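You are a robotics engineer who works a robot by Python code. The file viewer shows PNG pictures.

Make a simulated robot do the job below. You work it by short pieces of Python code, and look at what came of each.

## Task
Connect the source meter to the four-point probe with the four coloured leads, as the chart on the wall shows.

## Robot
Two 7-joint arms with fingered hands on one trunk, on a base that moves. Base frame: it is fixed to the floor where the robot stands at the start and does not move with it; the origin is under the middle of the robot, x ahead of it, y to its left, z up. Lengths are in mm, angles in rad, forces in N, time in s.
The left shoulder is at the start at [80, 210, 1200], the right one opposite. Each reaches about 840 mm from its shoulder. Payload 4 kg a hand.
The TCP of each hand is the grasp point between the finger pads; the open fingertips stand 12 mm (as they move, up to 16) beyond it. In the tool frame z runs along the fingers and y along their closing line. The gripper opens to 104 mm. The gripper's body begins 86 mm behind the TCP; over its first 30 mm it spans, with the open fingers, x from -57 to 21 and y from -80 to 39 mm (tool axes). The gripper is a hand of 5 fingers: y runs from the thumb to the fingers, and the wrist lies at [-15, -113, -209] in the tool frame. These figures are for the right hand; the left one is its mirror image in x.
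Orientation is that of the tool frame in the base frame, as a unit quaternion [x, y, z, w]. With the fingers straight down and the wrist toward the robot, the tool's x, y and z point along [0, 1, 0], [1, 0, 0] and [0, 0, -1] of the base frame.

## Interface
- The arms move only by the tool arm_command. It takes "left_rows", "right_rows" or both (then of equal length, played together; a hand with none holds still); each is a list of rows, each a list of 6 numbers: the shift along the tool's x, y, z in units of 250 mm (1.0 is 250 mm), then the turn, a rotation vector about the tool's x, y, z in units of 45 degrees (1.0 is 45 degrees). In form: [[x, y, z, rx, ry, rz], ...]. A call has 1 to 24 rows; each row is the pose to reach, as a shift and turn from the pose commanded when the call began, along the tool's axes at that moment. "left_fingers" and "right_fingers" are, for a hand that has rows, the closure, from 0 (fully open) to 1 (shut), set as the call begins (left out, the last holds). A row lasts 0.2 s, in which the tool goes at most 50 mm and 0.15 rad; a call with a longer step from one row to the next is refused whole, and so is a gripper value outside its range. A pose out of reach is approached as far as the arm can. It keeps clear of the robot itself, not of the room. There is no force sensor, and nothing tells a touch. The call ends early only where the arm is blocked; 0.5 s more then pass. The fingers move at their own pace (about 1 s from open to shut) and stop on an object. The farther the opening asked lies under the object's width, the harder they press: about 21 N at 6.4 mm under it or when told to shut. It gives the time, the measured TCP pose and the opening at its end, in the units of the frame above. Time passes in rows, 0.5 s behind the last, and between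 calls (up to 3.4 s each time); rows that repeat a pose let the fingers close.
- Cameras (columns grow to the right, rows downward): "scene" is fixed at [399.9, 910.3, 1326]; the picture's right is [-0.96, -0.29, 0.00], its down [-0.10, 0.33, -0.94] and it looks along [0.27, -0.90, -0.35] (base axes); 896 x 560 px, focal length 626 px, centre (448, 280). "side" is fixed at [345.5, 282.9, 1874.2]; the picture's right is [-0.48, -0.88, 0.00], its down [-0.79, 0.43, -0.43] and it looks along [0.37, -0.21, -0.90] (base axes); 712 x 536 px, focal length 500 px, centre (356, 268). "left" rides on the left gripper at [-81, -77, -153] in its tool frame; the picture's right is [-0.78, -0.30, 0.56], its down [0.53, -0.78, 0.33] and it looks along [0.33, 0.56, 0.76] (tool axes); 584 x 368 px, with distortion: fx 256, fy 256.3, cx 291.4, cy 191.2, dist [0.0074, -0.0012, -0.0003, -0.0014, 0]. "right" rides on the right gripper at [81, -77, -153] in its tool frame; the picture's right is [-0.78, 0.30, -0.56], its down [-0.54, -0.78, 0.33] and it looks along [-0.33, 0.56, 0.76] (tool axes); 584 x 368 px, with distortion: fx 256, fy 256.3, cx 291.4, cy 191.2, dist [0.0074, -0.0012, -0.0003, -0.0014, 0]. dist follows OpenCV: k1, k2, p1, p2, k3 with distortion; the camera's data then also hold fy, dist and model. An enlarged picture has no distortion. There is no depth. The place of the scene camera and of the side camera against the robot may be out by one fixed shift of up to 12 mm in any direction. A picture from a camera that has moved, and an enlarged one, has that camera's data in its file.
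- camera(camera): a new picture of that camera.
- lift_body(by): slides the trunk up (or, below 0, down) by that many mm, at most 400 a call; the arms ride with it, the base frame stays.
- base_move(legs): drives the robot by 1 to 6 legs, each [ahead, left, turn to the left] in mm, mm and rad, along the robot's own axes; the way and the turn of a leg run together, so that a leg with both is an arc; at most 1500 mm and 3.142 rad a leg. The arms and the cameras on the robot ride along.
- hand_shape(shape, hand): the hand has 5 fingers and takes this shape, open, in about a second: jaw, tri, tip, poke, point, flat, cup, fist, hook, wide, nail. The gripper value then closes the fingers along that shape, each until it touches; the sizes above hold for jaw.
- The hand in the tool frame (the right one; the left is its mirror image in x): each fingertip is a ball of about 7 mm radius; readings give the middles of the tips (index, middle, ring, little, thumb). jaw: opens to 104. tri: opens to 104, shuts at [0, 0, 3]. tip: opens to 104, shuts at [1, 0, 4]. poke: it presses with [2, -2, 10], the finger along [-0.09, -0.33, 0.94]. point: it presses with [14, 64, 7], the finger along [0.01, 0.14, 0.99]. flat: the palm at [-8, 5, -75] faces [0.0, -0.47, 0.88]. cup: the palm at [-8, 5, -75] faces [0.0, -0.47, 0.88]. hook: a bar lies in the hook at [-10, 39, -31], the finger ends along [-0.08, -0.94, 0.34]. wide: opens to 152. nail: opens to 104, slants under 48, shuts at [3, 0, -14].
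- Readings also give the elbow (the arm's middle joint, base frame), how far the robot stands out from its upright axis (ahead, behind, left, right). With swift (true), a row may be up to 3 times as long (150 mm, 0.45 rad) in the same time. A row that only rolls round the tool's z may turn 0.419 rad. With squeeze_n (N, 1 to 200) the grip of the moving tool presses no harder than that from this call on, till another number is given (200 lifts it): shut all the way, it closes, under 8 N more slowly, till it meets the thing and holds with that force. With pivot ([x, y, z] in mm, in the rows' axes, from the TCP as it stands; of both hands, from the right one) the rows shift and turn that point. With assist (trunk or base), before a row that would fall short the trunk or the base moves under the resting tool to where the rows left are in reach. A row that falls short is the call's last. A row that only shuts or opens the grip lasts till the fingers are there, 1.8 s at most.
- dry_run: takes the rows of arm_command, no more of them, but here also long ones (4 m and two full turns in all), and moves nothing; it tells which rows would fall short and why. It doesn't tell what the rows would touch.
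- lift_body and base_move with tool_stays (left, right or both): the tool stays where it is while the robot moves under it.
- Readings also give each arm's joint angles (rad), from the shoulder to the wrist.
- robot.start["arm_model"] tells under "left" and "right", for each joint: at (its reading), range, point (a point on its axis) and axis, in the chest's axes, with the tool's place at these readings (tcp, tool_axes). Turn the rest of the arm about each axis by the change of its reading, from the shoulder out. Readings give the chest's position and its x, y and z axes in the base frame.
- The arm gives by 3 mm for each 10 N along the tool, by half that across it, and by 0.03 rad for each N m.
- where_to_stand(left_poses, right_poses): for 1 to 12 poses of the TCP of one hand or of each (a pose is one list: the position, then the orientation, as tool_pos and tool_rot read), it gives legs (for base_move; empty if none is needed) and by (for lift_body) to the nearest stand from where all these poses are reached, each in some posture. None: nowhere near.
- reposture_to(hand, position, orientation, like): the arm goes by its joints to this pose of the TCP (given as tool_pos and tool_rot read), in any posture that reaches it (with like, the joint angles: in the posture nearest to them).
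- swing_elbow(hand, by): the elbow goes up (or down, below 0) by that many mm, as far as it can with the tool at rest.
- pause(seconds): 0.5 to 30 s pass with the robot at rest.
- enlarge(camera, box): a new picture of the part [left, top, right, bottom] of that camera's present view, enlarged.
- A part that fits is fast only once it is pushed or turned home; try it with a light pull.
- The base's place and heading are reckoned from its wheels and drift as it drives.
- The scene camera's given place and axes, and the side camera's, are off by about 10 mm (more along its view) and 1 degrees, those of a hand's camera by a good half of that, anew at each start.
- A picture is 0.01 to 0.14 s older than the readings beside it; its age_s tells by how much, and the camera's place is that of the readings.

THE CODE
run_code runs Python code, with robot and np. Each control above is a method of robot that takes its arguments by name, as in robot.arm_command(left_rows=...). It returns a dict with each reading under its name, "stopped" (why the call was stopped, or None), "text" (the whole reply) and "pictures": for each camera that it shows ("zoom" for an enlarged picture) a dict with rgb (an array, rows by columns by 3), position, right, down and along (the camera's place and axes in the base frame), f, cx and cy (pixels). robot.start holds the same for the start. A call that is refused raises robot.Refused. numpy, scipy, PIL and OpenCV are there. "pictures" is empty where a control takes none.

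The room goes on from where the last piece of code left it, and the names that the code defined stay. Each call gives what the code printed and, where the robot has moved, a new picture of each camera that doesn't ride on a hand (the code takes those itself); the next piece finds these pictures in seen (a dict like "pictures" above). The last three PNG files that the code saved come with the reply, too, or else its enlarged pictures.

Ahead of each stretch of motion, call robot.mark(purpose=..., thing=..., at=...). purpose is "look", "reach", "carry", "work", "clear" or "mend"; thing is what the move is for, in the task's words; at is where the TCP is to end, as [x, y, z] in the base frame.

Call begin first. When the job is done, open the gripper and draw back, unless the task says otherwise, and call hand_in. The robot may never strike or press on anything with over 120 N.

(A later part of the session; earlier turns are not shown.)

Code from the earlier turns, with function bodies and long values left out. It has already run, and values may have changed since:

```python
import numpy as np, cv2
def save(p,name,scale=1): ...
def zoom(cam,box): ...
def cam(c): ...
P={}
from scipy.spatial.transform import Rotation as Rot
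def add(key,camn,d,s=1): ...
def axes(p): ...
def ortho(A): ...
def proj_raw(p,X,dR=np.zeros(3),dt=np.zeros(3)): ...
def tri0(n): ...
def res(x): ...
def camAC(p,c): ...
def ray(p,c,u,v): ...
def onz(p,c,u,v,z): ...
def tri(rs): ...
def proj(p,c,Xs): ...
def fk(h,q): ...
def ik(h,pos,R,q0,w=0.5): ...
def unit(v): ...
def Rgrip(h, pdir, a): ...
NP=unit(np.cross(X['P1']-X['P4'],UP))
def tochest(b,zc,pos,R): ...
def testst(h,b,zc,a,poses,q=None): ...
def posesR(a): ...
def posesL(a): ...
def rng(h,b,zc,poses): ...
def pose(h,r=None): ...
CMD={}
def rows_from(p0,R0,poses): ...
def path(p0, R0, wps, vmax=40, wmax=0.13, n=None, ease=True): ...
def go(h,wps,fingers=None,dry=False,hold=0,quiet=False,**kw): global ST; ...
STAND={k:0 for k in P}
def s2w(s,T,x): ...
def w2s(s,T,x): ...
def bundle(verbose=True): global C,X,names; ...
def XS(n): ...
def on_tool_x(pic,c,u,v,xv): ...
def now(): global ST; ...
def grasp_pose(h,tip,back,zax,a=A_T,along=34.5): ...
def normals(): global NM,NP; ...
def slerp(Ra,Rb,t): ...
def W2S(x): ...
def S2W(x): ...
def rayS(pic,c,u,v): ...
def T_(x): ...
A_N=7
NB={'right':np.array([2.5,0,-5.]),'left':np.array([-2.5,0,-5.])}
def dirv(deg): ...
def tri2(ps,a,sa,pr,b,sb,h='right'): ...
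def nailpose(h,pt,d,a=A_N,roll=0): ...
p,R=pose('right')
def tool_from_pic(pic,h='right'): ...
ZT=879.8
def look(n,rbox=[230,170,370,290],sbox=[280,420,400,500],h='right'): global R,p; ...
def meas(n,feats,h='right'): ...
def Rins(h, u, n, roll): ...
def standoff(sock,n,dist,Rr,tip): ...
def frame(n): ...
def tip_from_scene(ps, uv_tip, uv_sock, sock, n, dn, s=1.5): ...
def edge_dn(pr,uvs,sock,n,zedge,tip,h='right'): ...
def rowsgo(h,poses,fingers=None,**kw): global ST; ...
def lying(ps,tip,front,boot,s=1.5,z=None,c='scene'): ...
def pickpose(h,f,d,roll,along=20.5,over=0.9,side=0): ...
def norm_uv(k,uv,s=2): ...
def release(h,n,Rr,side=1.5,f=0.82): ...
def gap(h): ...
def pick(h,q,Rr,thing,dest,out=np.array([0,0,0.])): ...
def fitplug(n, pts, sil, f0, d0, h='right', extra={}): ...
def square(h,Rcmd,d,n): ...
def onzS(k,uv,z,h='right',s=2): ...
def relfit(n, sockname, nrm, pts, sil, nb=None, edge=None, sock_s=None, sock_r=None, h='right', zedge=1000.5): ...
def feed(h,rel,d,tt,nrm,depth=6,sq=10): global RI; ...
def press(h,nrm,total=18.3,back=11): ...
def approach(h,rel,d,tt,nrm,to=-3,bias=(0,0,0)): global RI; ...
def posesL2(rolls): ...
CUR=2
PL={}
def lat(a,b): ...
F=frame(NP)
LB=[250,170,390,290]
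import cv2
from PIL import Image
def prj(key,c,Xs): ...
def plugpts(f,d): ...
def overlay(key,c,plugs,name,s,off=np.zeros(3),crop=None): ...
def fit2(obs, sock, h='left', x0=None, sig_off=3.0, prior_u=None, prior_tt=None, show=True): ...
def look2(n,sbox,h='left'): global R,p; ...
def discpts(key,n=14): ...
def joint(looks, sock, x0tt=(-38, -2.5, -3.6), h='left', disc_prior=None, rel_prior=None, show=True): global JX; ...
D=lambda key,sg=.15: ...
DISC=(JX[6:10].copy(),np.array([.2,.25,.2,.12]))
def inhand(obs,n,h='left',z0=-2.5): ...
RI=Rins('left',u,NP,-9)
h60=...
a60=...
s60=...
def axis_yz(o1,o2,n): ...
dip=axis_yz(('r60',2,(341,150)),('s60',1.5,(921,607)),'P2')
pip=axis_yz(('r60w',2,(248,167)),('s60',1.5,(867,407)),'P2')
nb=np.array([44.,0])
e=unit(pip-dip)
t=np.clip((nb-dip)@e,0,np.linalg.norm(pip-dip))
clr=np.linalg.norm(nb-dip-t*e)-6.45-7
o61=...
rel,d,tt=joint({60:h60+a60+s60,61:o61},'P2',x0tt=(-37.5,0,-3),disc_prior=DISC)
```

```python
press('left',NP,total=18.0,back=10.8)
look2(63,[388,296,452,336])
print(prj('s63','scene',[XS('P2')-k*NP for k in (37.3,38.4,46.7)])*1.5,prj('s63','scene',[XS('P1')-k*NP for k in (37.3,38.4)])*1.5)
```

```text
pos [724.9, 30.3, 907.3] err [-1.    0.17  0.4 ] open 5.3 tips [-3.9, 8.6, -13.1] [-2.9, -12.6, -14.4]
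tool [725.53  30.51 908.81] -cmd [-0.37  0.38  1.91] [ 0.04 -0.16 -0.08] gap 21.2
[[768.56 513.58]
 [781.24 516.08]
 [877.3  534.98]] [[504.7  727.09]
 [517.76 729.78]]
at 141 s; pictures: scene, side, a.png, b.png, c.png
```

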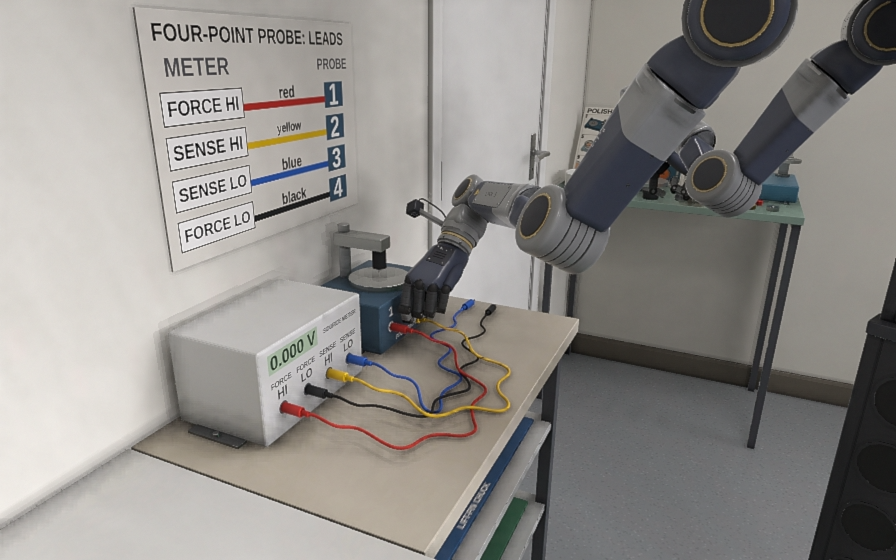

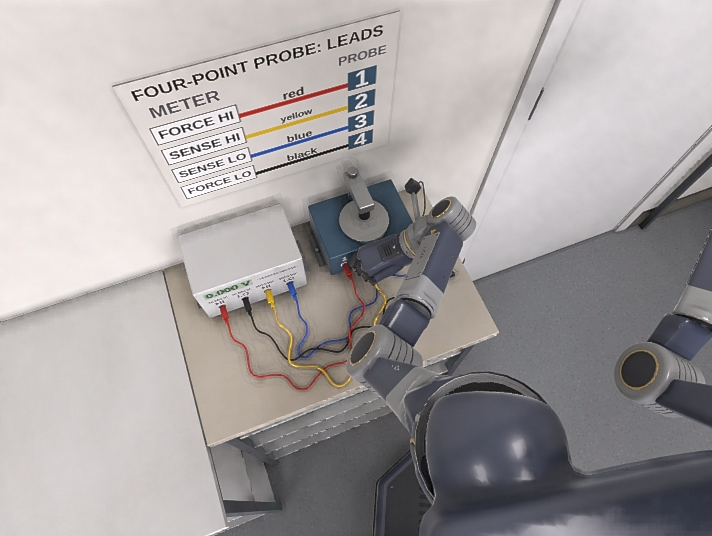

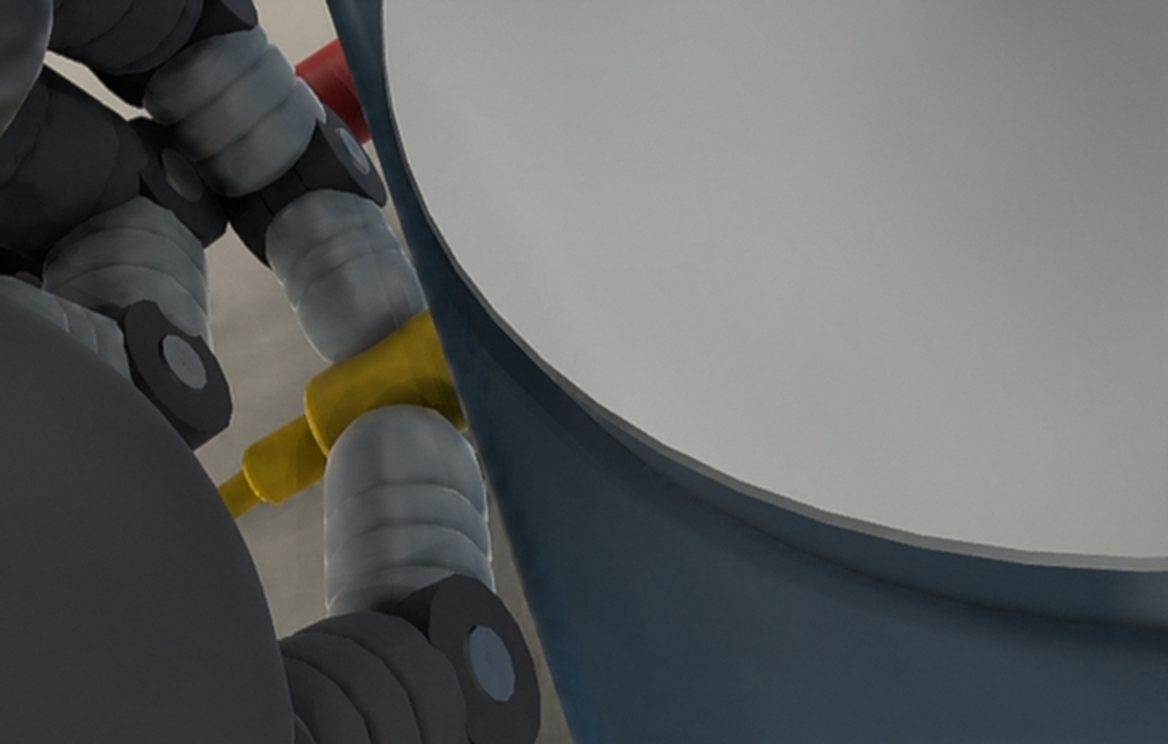

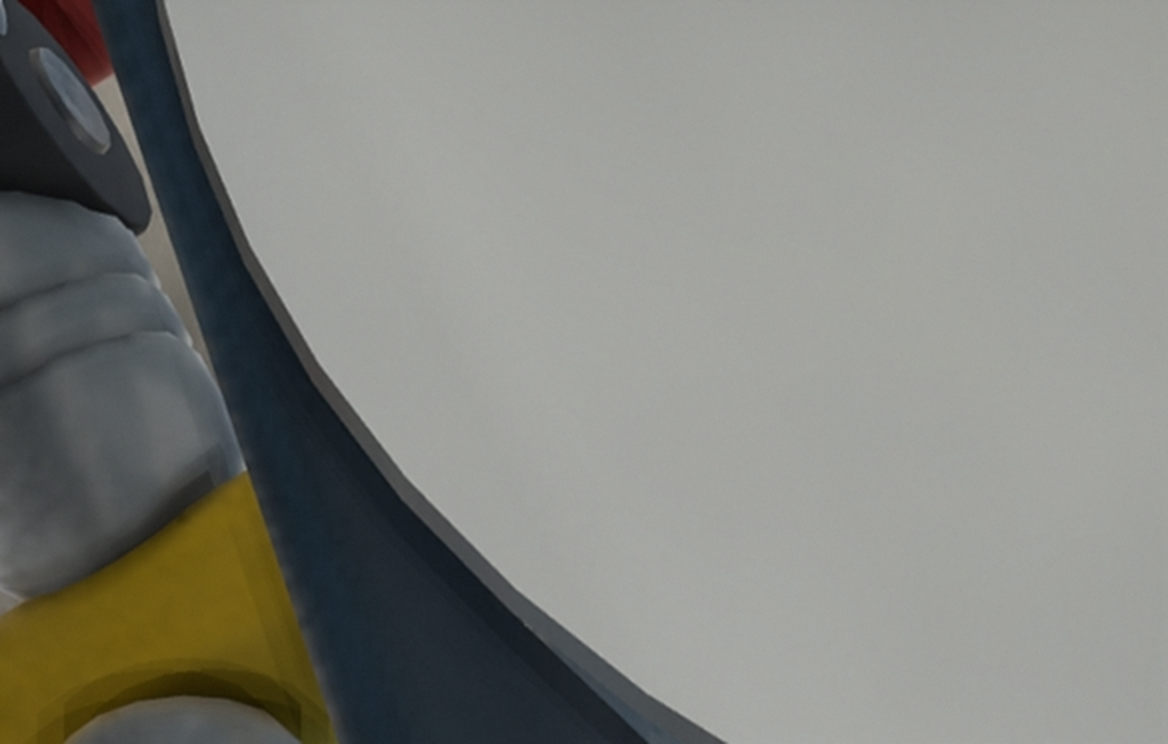

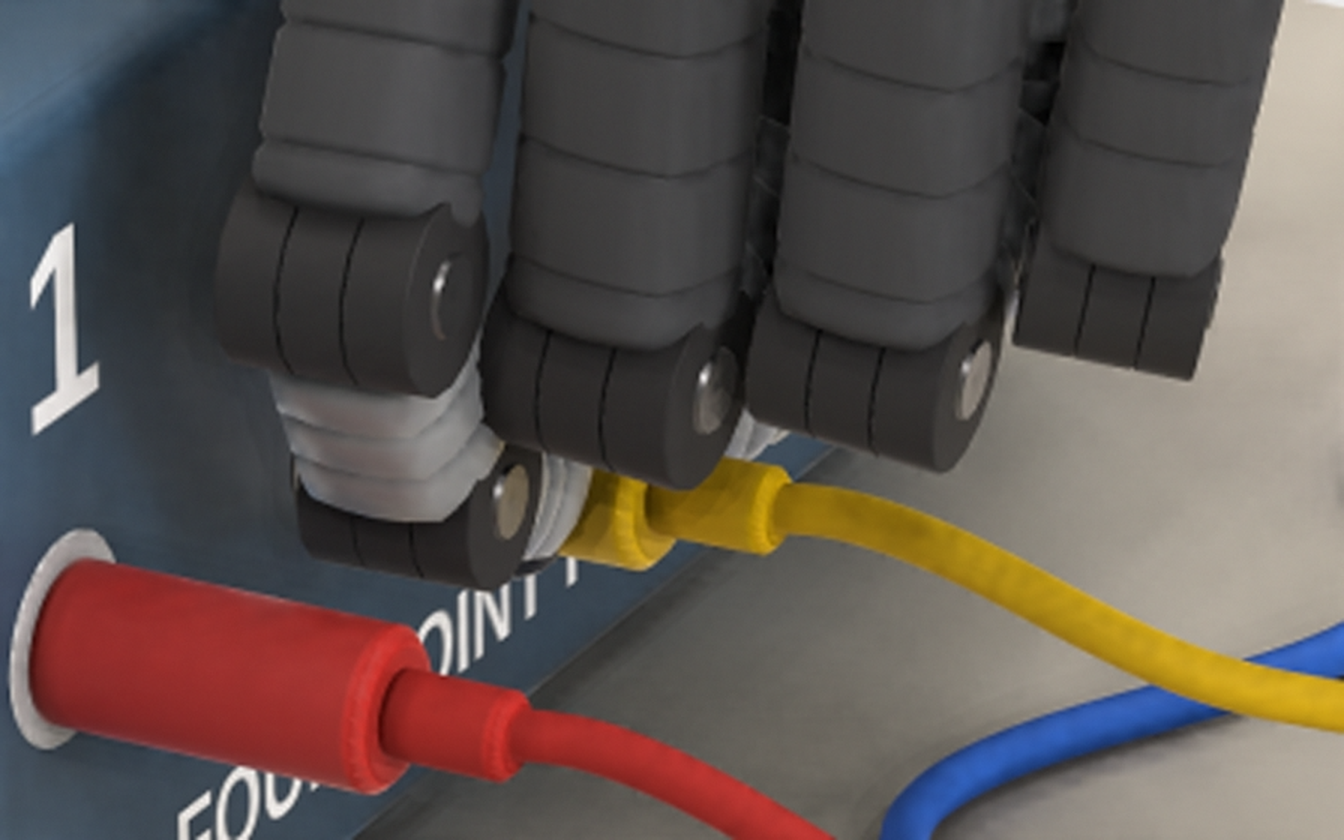

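```python
def toolray(key,n,uv,s=1.5):
    p_,R_=tool_from_pic(P['r%s'%n],'left');a,v=rayS(P[key],{'s':'scene','d':'side'}.get(key[0],'left'),uv[0]/s,uv[1]/s)
    off=np.array([-1,-2.5,-.5]) if key[0]!='r' else 0
    return R_.T@(a-p_-off),R_.T@v
def onplane(r,ax,val): a,v=r;return a+v*(val-a[ax])/v[ax]
for nm,uv in dict(idx=(680,215),mid=(818,300),ring=(995,350),lit=(1167,350),edge=(1258,345),edge2=(1330,150)).items():
    print(nm,[np.round(onplane(toolray('s53',53,uv),1,y)).tolist() for y in (25,35)])
for uv in [(336,273),(318,90),(322,45),(338,145),(363,85),(345,5),(385,135),(442,365),(408,330)]:
    print(uv,[np.round(onplane(toolray('s52',52,uv),0,x)).tolist() for x in (-8,12,30,48)])
im=cv2.resize(P['s52']['rgb'][0:330,150:520],None,fx=2.6,fy=2.6,interpolation=cv2.INTER_CUBIC);im=np.clip((im/255.)**.6*255,0,255).astype(np.uint8);Image.fromarray(im).save('a.png')
P['d63']=zoom('side',[345,225,455,305]);STAND['d63']=CUR;save(P['d63'],'b.png',1.5)
print([k for k in P if k[0] in 'sd' and STAND.get(k)==2])
```

```text
idx [[-15.0, 25.0, -73.0], [-11.0, 35.0, -81.0]]
mid [[4.0, 25.0, -69.0], [8.0, 35.0, -77.0]]
ring [[28.0, 25.0, -72.0], [32.0, 35.0, -80.0]]
lit [[50.0, 25.0, -82.0], [53.0, 35.0, -89.0]]
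edge [[61.0, 25.0, -88.0], [64.0, 35.0, -95.0]]
edge2 [[65.0, 25.0, -117.0], [68.0, 35.0, -124.0]]
(336, 273) [[-8.0, 56.0, -29.0], [12.0, 48.0, -39.0], [30.0, 40.0, -48.0], [48.0, 33.0, -57.0]]
(318, 90) [[-8.0, 54.0, -62.0], [12.0, 45.0, -71.0], [30.0, 38.0, -79.0], [48.0, 31.0, -88.0]]
(322, 45) [[-8.0, 52.0, -69.0], [12.0, 44.0, -79.0], [30.0, 36.0, -87.0], [48.0, 29.0, -95.0]]
(338, 145) [[-8.0, 52.0, -52.0], [12.0, 44.0, -62.0], [30.0, 36.0, -70.0], [48.0, 29.0, -78.0]]
(363, 85) [[-8.0, 46.0, -62.0], [12.0, 38.0, -72.0], [30.0, 31.0, -80.0], [48.0, 24.0, -88.0]]
(345, 5) [[-8.0, 47.0, -76.0], [12.0, 39.0, -85.0], [30.0, 32.0, -93.0], [48.0, 25.0, -101.0]]
(385, 135) [[-8.0, 44.0, -54.0], [12.0, 36.0, -63.0], [30.0, 29.0, -72.0], [48.0, 22.0, -80.0]]
(442, 365) [[-8.0, 40.0, -13.0], [12.0, 32.0, -23.0], [30.0, 25.0, -33.0], [48.0, 18.0, -42.0]]
(408, 330) [[-8.0, 45.0, -19.0], [12.0, 37.0, -30.0], [30.0, 30.0, -39.0], [48.0, 23.0, -48.0]]
['d50', 's50', 's51', 's52', 's53', 'd53', 's53z', 's54', 's54c', 's55', 's56', 's57', 'd57', 's58', 's59', 's60', 's61', 's62', 's63', 'd63']
at 141 s; pictures: a.png, b.png
```

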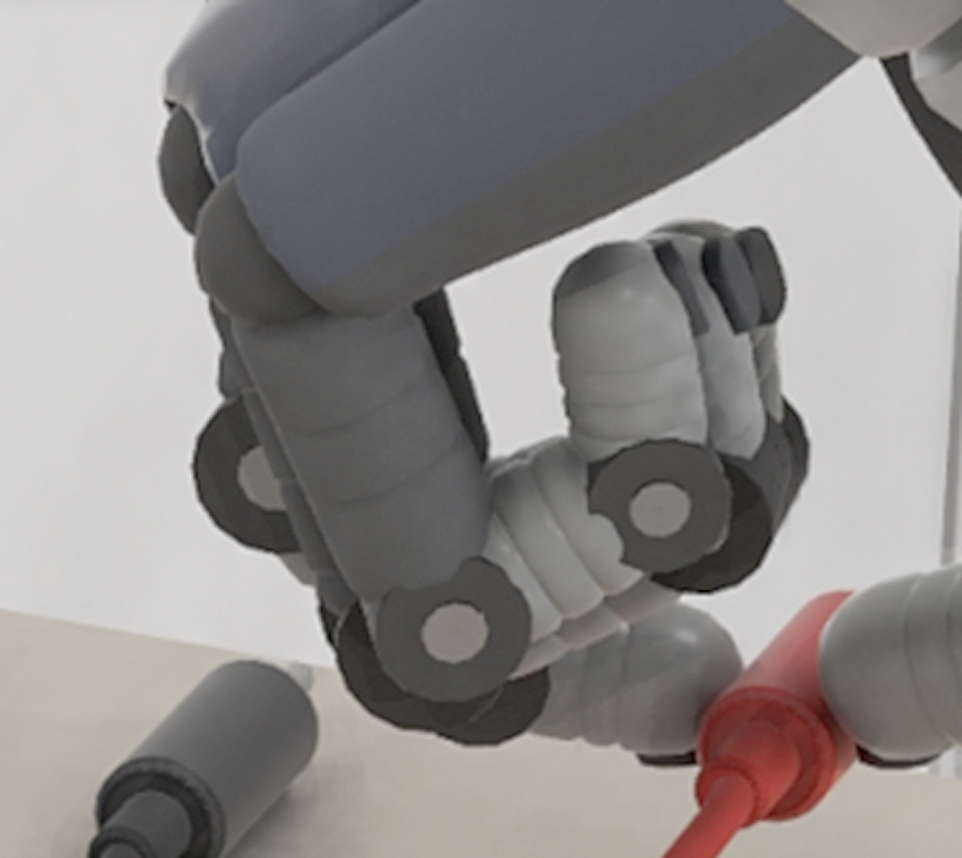

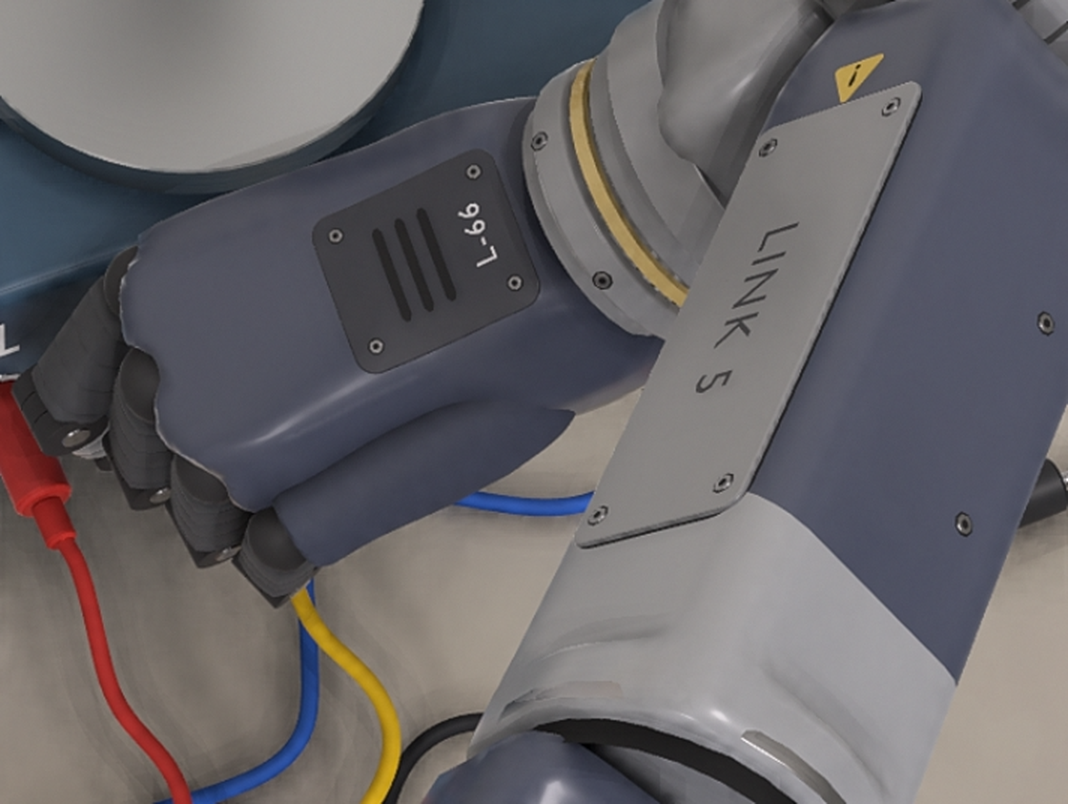

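```python
SPH=[((48,20,-80),9.5),((29,28.5,-78),9.5),((7,32,-76),9.5),((-11,32,-78),9.5),((46,11,-43),8),((28,22,-37),8),((8,29,-33),8),((-8,48,-33),8),((20,28,-95),11),((48,14,-95),11)]
MID=0.5*(XS('P2')+XS('P3'))
# the probe's right side from the side picture of its corner
def clr_probe(q,Rr):
    o=[]
    for c,r in SPH:
        x=F@(q+Rr@np.array(c,float)-MID);e=np.array([max(-x[0],0),max(abs(x[1])-99,0),max(x[2]-45,0)]);o.append(np.linalg.norm(e)-r)
    return np.array(o)
def clr_thumb(q,Rr,pl,yb=-17.5):
    f,d=pl;o=[]
    for c in [(-3,yb-20.5,-15.5),(3,yb-20.5,-15.5),(-8,yb-20.5,-15.5)]:
        x=q+Rr@np.array(c,float);a=np.clip((x-f)@d,-28,0);o.append(np.linalg.norm(x-f-a*d)-6.45-7.4)
    return min(o),x[2]-ZT
print(NB['left'],A_N,F)
for yaw in (0,5,10):
  for roll in (0,3,5,7):
    f,d=PL['B'];g=f-21.5*d;d2=Rot.from_euler('z',yaw,degrees=True).apply(d)
    q,Rr=pickpose('left',g+21.5*d2,d2,roll,along=21.5);c=clr_probe(q,Rr);print(yaw,roll,'probe',c.min().round(1),c.argmin(),'thumb',np.round(clr_thumb(q+[0,0,.9],Rr,PL['K']),1))
q,Rr=pickpose('left',*PL['R'],9,along=21.5);print('red pick was',clr_thumb(q+[0,0,.9],Rr,PL['Y'],-18.7))
print(prj('s63','scene',[MID+F.T@[0,-99,45]]),prj('s58','scene',[MID+F.T@[0,-99,45]]))
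STAND['s58p']=2
print(prj('s58p','scene',[MID+F.T@[0,-99,z] for z in (-36,-20,0)])*1.5,prj('s58p','scene',[MID+F.T@[0,99,z] for z in (45,0)])*1.5)
```

```text
[-2.5  0.  -5. ] 7 [[ 0.99 -0.13  0.  ]
 [ 0.13  0.99 -0.  ]
 [ 0.    0.    1.  ]]
0 0 probe 4.2 1 thumb [-3.6 11.1]
0 3 probe 0.4 1 thumb [-1.5 13.9]
0 5 probe -2.1 1 thumb [ 0.  15.7]
0 7 probe -4.4 1 thumb [ 1.5 17.6]
5 0 probe 7.2 8 thumb [-3.8 11.1]
5 3 probe 2.7 8 thumb [-2.1 13.9]
5 5 probe -0.3 8 thumb [-0.6 15.7]
5 7 probe -3.0 8 thumb [ 0.9 17.6]
10 0 probe 9.9 8 thumb [-4.3 11.1]
10 3 probe 5.2 8 thumb [-2.5 13.9]
10 5 probe 2.0 8 thumb [-1.  15.7]
10 7 probe -1.1 8 thumb [ 0.6 17.6]
red pick was (np.float64(-0.835096246394035), np.float64(19.553180884280664))
[[ 675.09 -372.93]] [[-714.33 -231.15]]
[[1219.19  168.86]
 [1219.85   -0.68]
 [1220.7  -214.9 ]] [[ 41.37  90.37]
 [ 57.82 655.21]]
at 141 s; pictures: none, as the robot has not moved
```

```python
SPH=[((48,20,-80),9.5),((29,28.5,-78),9.5),((7,32,-76),9.5),((-11,32,-78),9.5),((46,11,-43),8),((28,22,-37),8),((8,29,-33),8),((-8,48,-33),8),((18,29,-82),11),((48,14,-92),11),((29,25,-57),9),((8,31,-55),9)]
def clr_probe(q,Rr,rr=3):
    o=[]
    for c,r in SPH:
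        x=F@(q+Rr@np.array(c,float)-MID);e=np.array([max(-x[0]+rr,0),max(abs(x[1])-98+rr,0),max(x[2]-45+rr,0)]);o.append(np.linalg.norm(e)-r-rr)
    return np.array(o)
def bluepose(yaw,roll,along=20.5,lean=7):
    f,d=PL['B'];g=f-along*d;d2=Rot.from_euler('z',yaw,degrees=True).apply(d);g[2]=ZT+16*np.sin(np.radians(roll))-.9
    return nailpose('left',g,d2,a=lean,roll=roll)
for lean in (7,5):
 for yaw in (8,12,16):
  for roll in (4,5.5,7):
    q,Rr=bluepose(yaw,roll,lean=lean);c=clr_probe(q,Rr);print(lean,yaw,roll,'probe',c.min().round(1),c.argmin(),'thumb',np.round(clr_thumb(q+[0,0,.9],Rr,PL['K'],-17.5),1))
# check the sphere model against the pictures
def ovs(key,n,name):
    p_,R_=tool_from_pic(P['r%s'%n],'left');c={'s':'scene','d':'side'}[key[0]];im=cv2.resize(P[key]['rgb'],None,fx=1.5,fy=1.5,interpolation=cv2.INTER_CUBIC);im=np.clip((im/255.)**.7*255,0,255).astype(np.uint8)
    for cc,r in SPH+[((-3,-33.4,-15.5),7.4)]:
        x=p_+[-1,-2,-.5]+R_@np.array(cc,float);uv=prj(key,c,x)[0]*1.5;rad=1.5*r*P[key]['f']/np.linalg.norm(S2W(x)-P[key]['position'])
        cv2.circle(im,tuple(int(t) for t in uv),int(rad),(0,255,0),1,cv2.LINE_AA)
    Image.fromarray(im).save(name)
ovs('s52',52,'a.png');ovs('d63',63,'b.png');ovs('s53',53,'c.png')
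```

```text
7 8 4 probe 4.8 1 thumb [-1.7 14.8]
7 8 5.5 probe 2.9 1 thumb [-0.6 16.2]
7 8 7 probe 1.1 1 thumb [ 0.6 17.6]
7 12 4 probe 6.0 8 thumb [-1.9 14.8]
7 12 5.5 probe 4.2 8 thumb [-0.8 16.2]
7 12 7 probe 2.4 8 thumb [ 0.4 17.6]
7 16 4 probe 7.5 8 thumb [-2.  14.8]
7 16 5.5 probe 5.6 8 thumb [-0.9 16.2]
7 16 7 probe 3.7 8 thumb [ 0.3 17.6]
5 8 4 probe 4.8 1 thumb [-1.6 14.7]
5 8 5.5 probe 3.0 1 thumb [-0.4 16.1]
5 8 7 probe 1.2 1 thumb [ 0.8 17.4]
5 12 4 probe 6.9 8 thumb [-1.8 14.7]
5 12 5.5 probe 5.1 8 thumb [-0.6 16.1]
5 12 7 probe 3.5 8 thumb [ 0.6 17.4]
5 16 4 probe 7.9 8 thumb [-1.8 14.7]
5 16 5.5 probe 6.0 8 thumb [-0.7 16.1]
5 16 7 probe 4.2 8 thumb [ 0.5 17.4]
at 141 s; pictures: a.png, b.png, c.png
```

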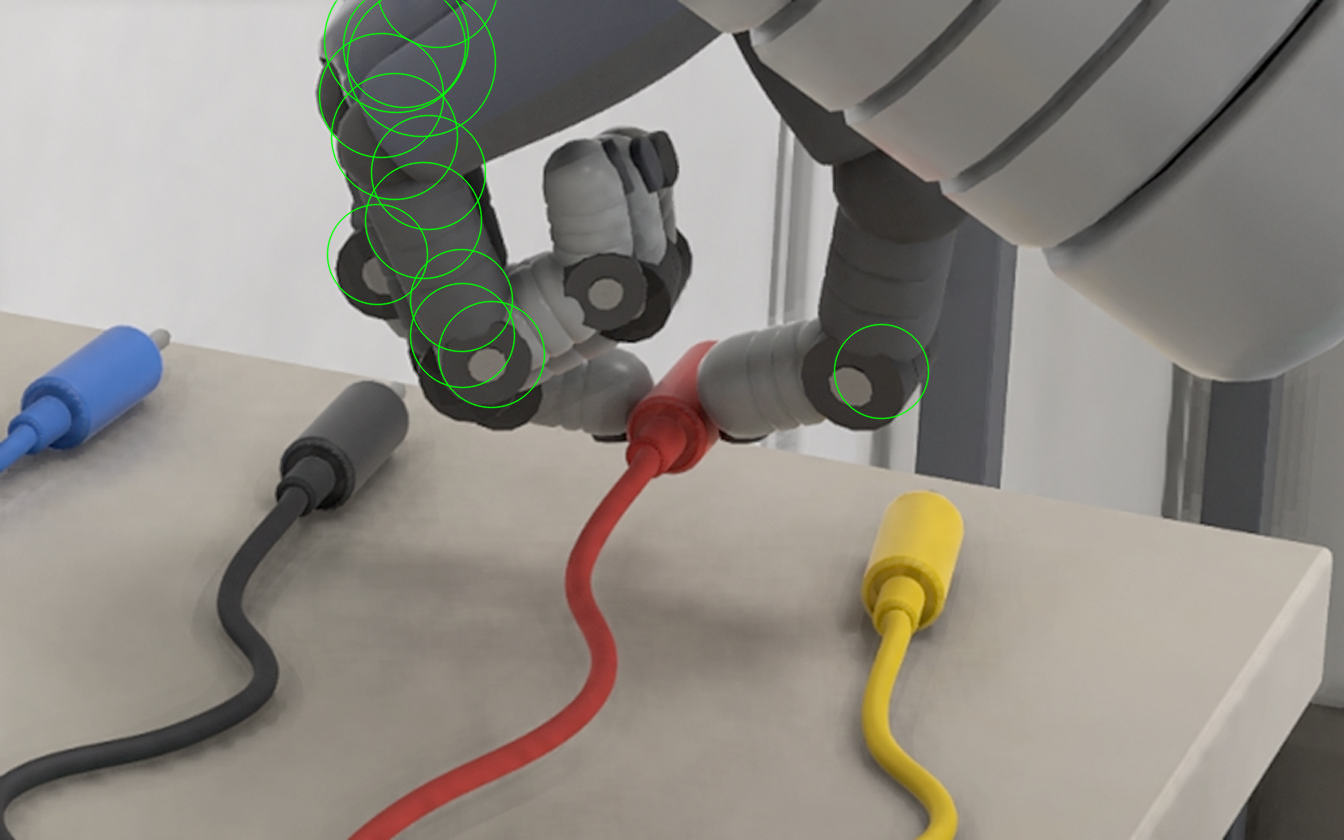

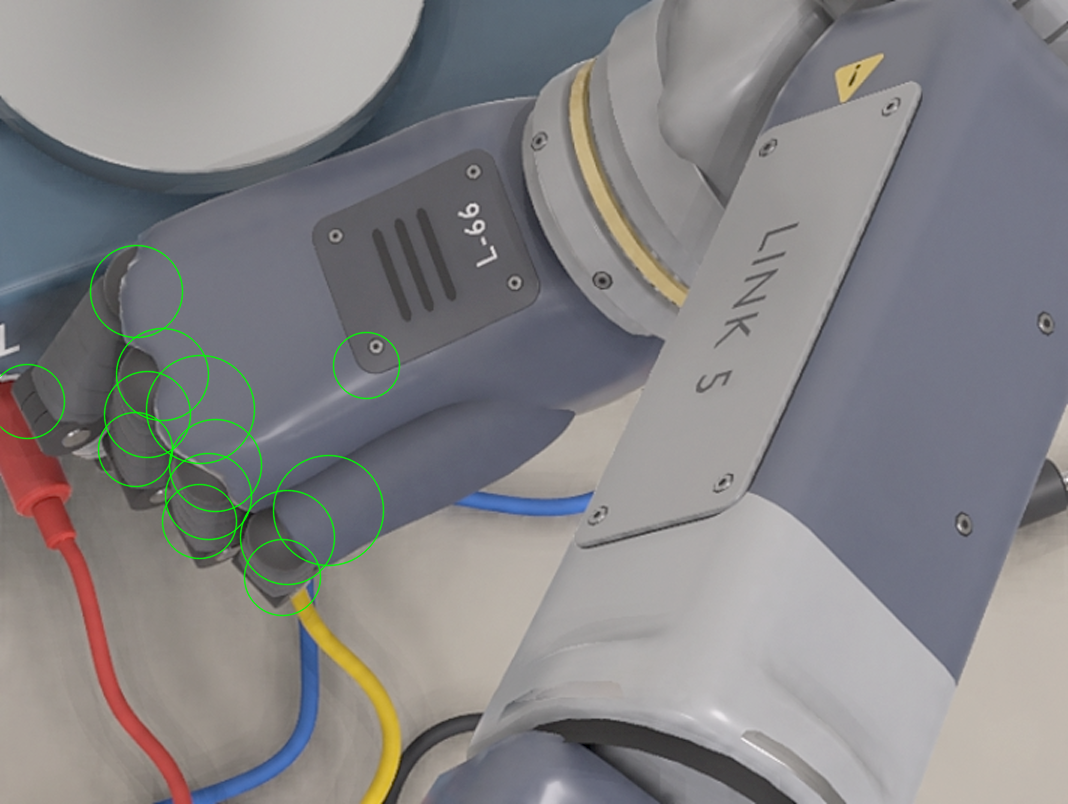

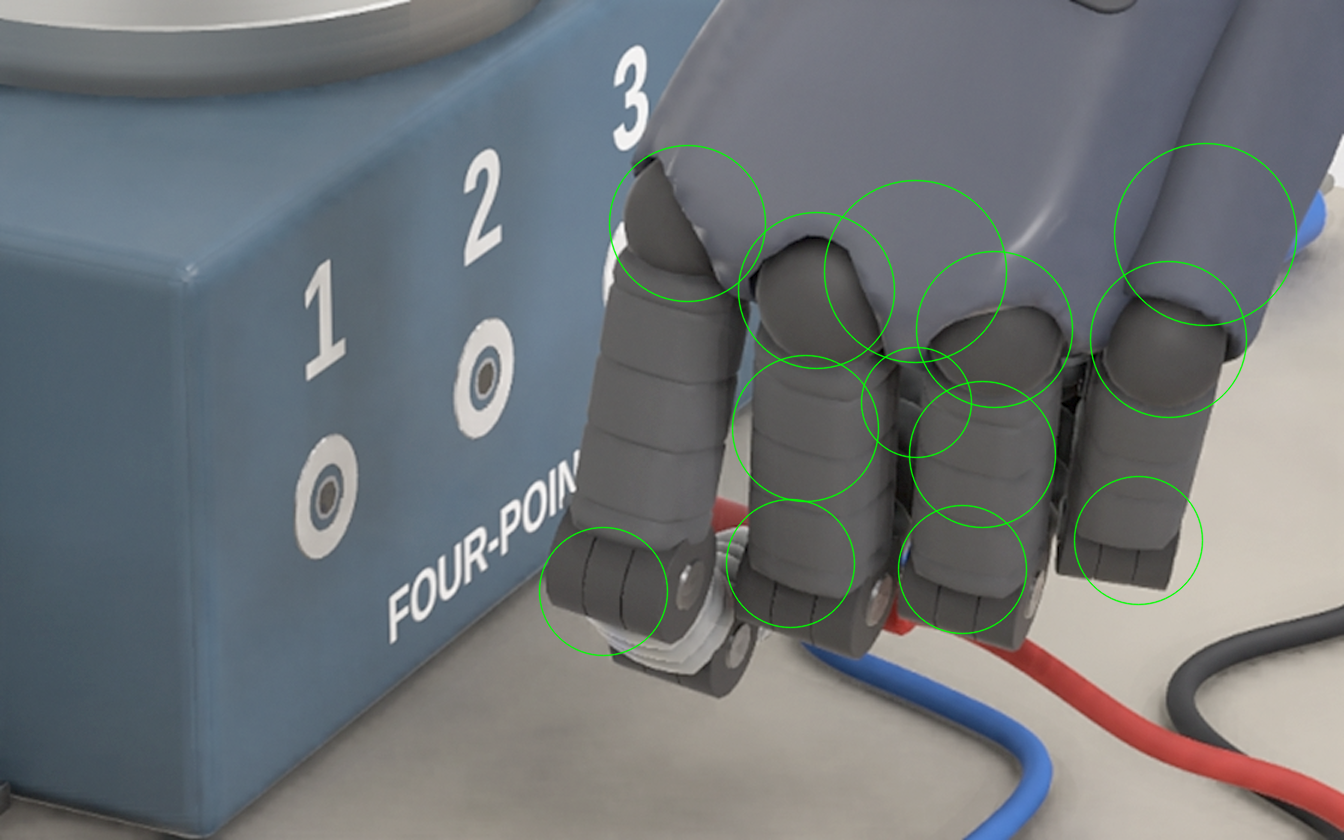

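```python
qB,RB_=bluepose(12,5.5,lean=6);print(qB)
c0,R0=CMD['left'];c1=c0-16*NP-1.5*RI[:,1]+[0,0,29]
wps=[(np.array([676,18,950.]),slerp(R0,RB_,.14)),(np.array([652,-55,948.]),slerp(R0,RB_,.6)),(qB+[-14,8,45],slerp(R0,RB_,.95)),(qB+[-1,0,20],RB_)]
ps=path(c1,R0,wps,vmax=30);print([round(clr_probe(a,b).min(),1) for a,b in ps])
print(robot.dry_run(left_rows=rows_from(c0,R0,[(c1,R0)]+ps+[(qB,RB_)]))['text'][:200])
if min(clr_probe(a,b).min() for a,b in ps[1:])>5:
    robot.mark(purpose='clear',thing='yellow lead, probe end',at=[float(x) for x in c1])
    release('left',NP,RI)
    robot.mark(purpose='reach',thing='blue lead, probe end',at=[float(x) for x in qB])
    go('left',wps,fingers=0.81,vmax=30)
    look(64,LB,[415,255,515,325],h='left')
    P['s64p']=zoom('scene',[378,296,452,343]);STAND['s64p']=2;save(P['s64p'],'c.png',1.5)
```

```text
[ 682.03 -126.53  875.22]
[np.float64(40.1), np.float64(54.8), np.float64(55.9), np.float64(55.0), np.float64(52.8), np.float64(49.4), np.float64(44.8), np.float64(38.7), np.float64(29.5), np.float64(18.3), np.float64(16.2), np.float64(22.4), np.float64(16.3), np.float64(8.4)]
every row is in reach
left fingertips at the last pose, as now bent (base frame): [[690.0, -129.0, 887.0], [683.0, -112.0, 932.0], [682.0, -94.0, 937.0], [681.0, -82.0, 941.0], [670.0, -127.0, 891.0]]
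pos [708.0, 31.1, 934.9] err [-1.8   0.41 -0.77] open 18.8 tips [-1.8, 16.7, -13.4] [-2.8, -17.7, -15.1]
rows 14 pos [ 679.  -126.2  894.9] err [-2.03  0.33 -0.32] rot err deg [ 0.02 -0.12  0.14] open 19.7 tips [-1.8, 16.7, -13.4] [-2.9, -18.1, -14.7] q [0.574, 0.419, -1.037, 1.36, -0.082, -1.222, 1.126] elbow [429.1, 167.6, 1090.8] chest z 1369.3
tool [ 679.51 -126.93  896.56] -cmd [-1.52 -0.4   1.34] [-0.02 -0.14  0.31]
at 146 s; pictures: scene, side, a.png, b.png, c.png
```

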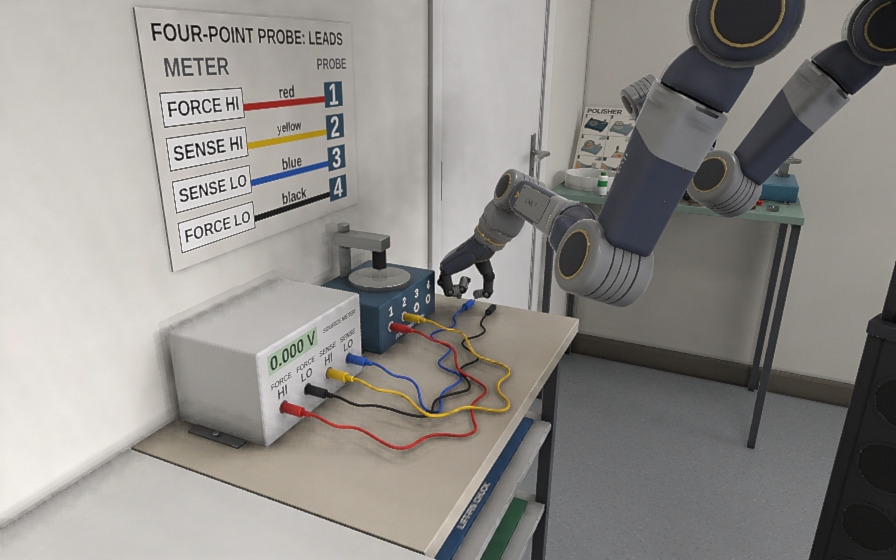

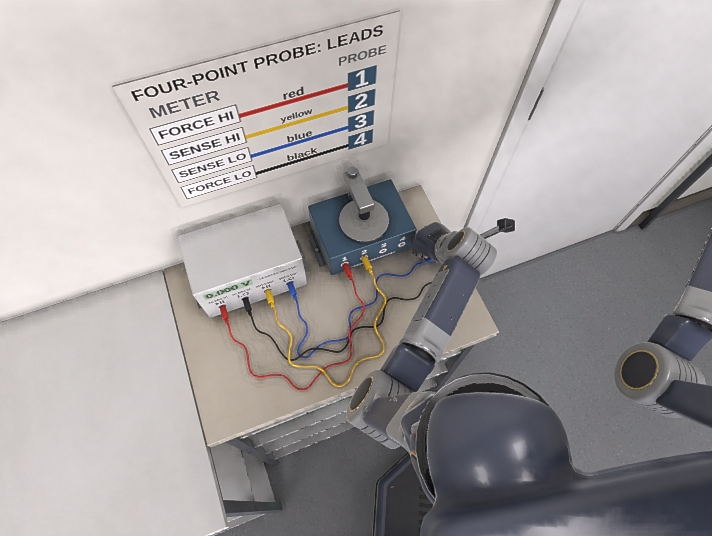

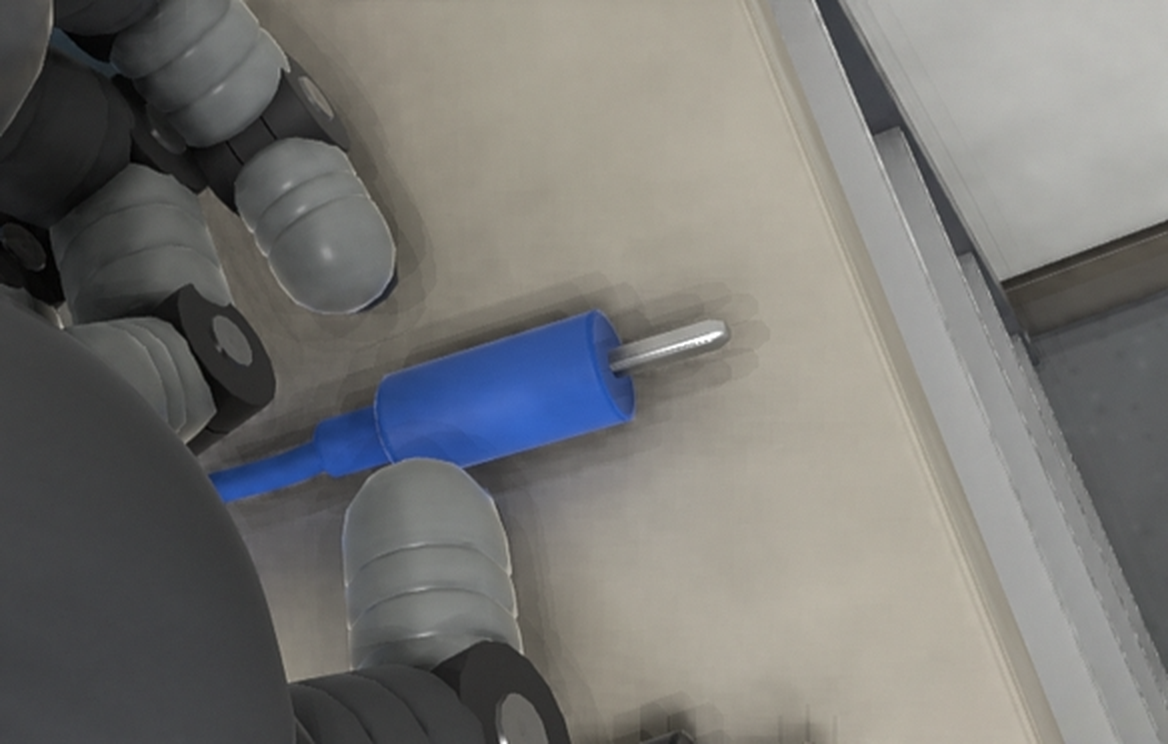

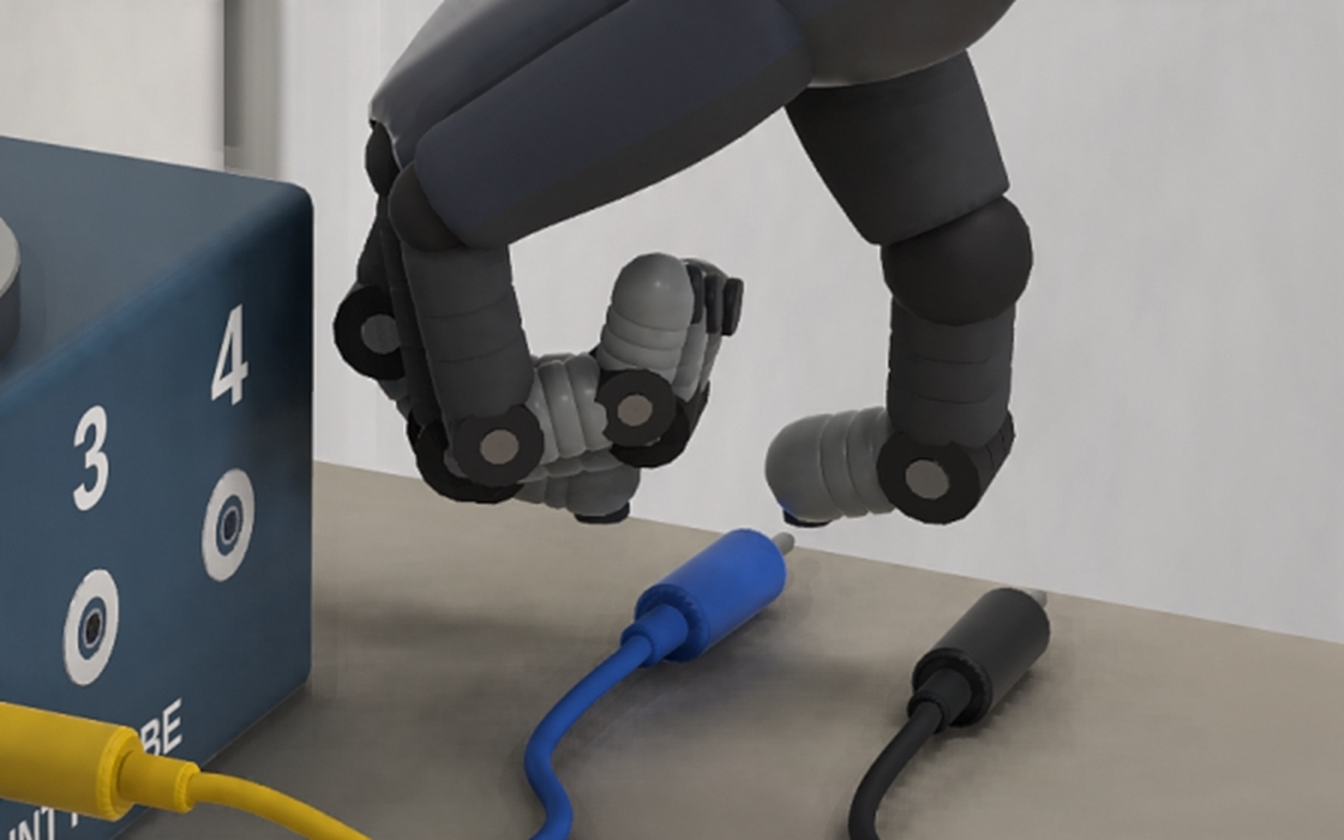

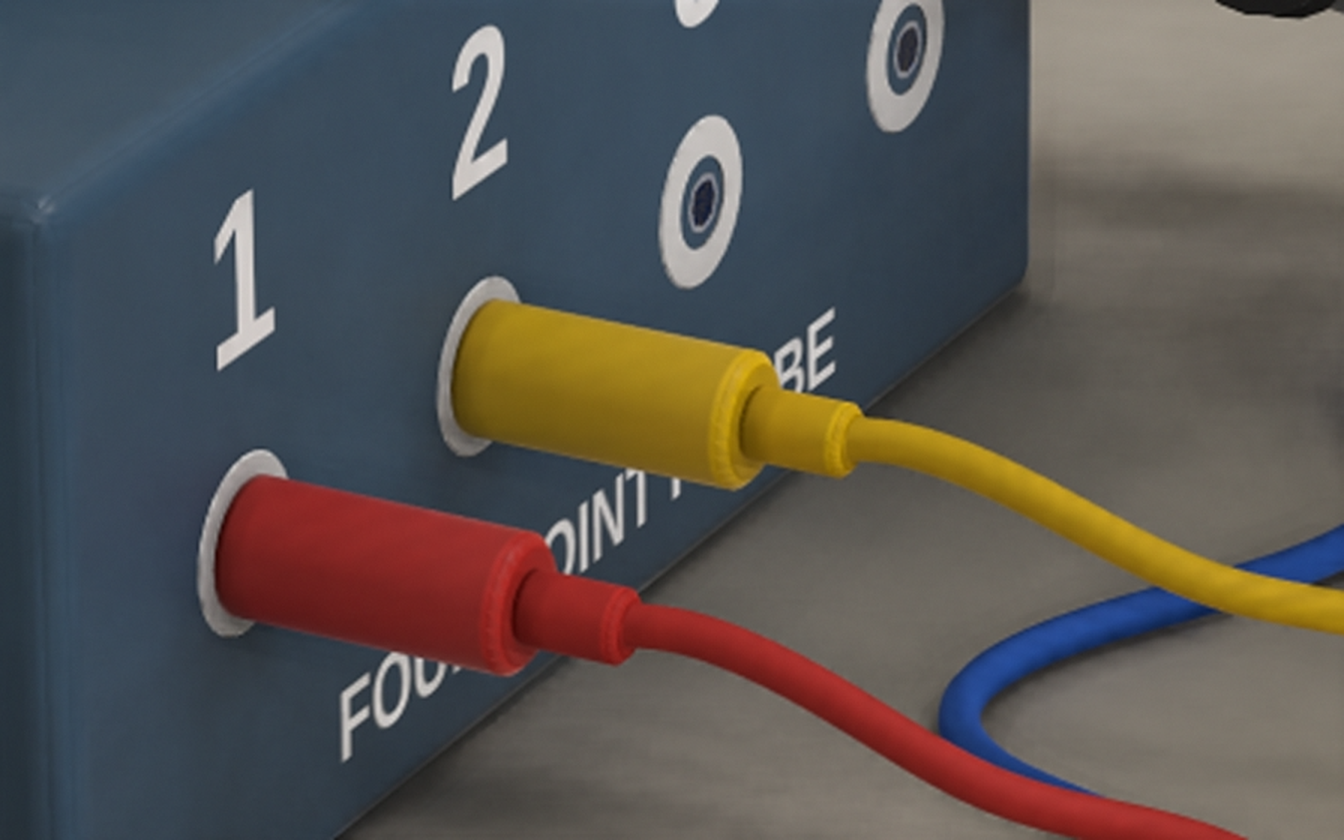

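```python
qB,RB_=bluepose(12,6.5,lean=6);qB=qB+[1.0,0,0]
ok=pick('left',qB,RB_,'blue lead, probe end',XS('P3')-40*NP,out=np.array([-4.,2,0]))
look2(65,[430,270,510,320])
```

```text
pos [682.5, -125.3, 876.8] err [-0.44  1.23  1.29] open 6.2 tips [-4.5, 8.5, -12.8] [-2.7, -12.6, -15.5]
gap 21.1
tool [ 677.18 -122.96  902.21] -cmd [-1.76  1.57  1.7 ] [-0.15 -0.    0.32] gap 21.1
at 150 s; pictures: scene, side, a.png, b.png, c.png
```

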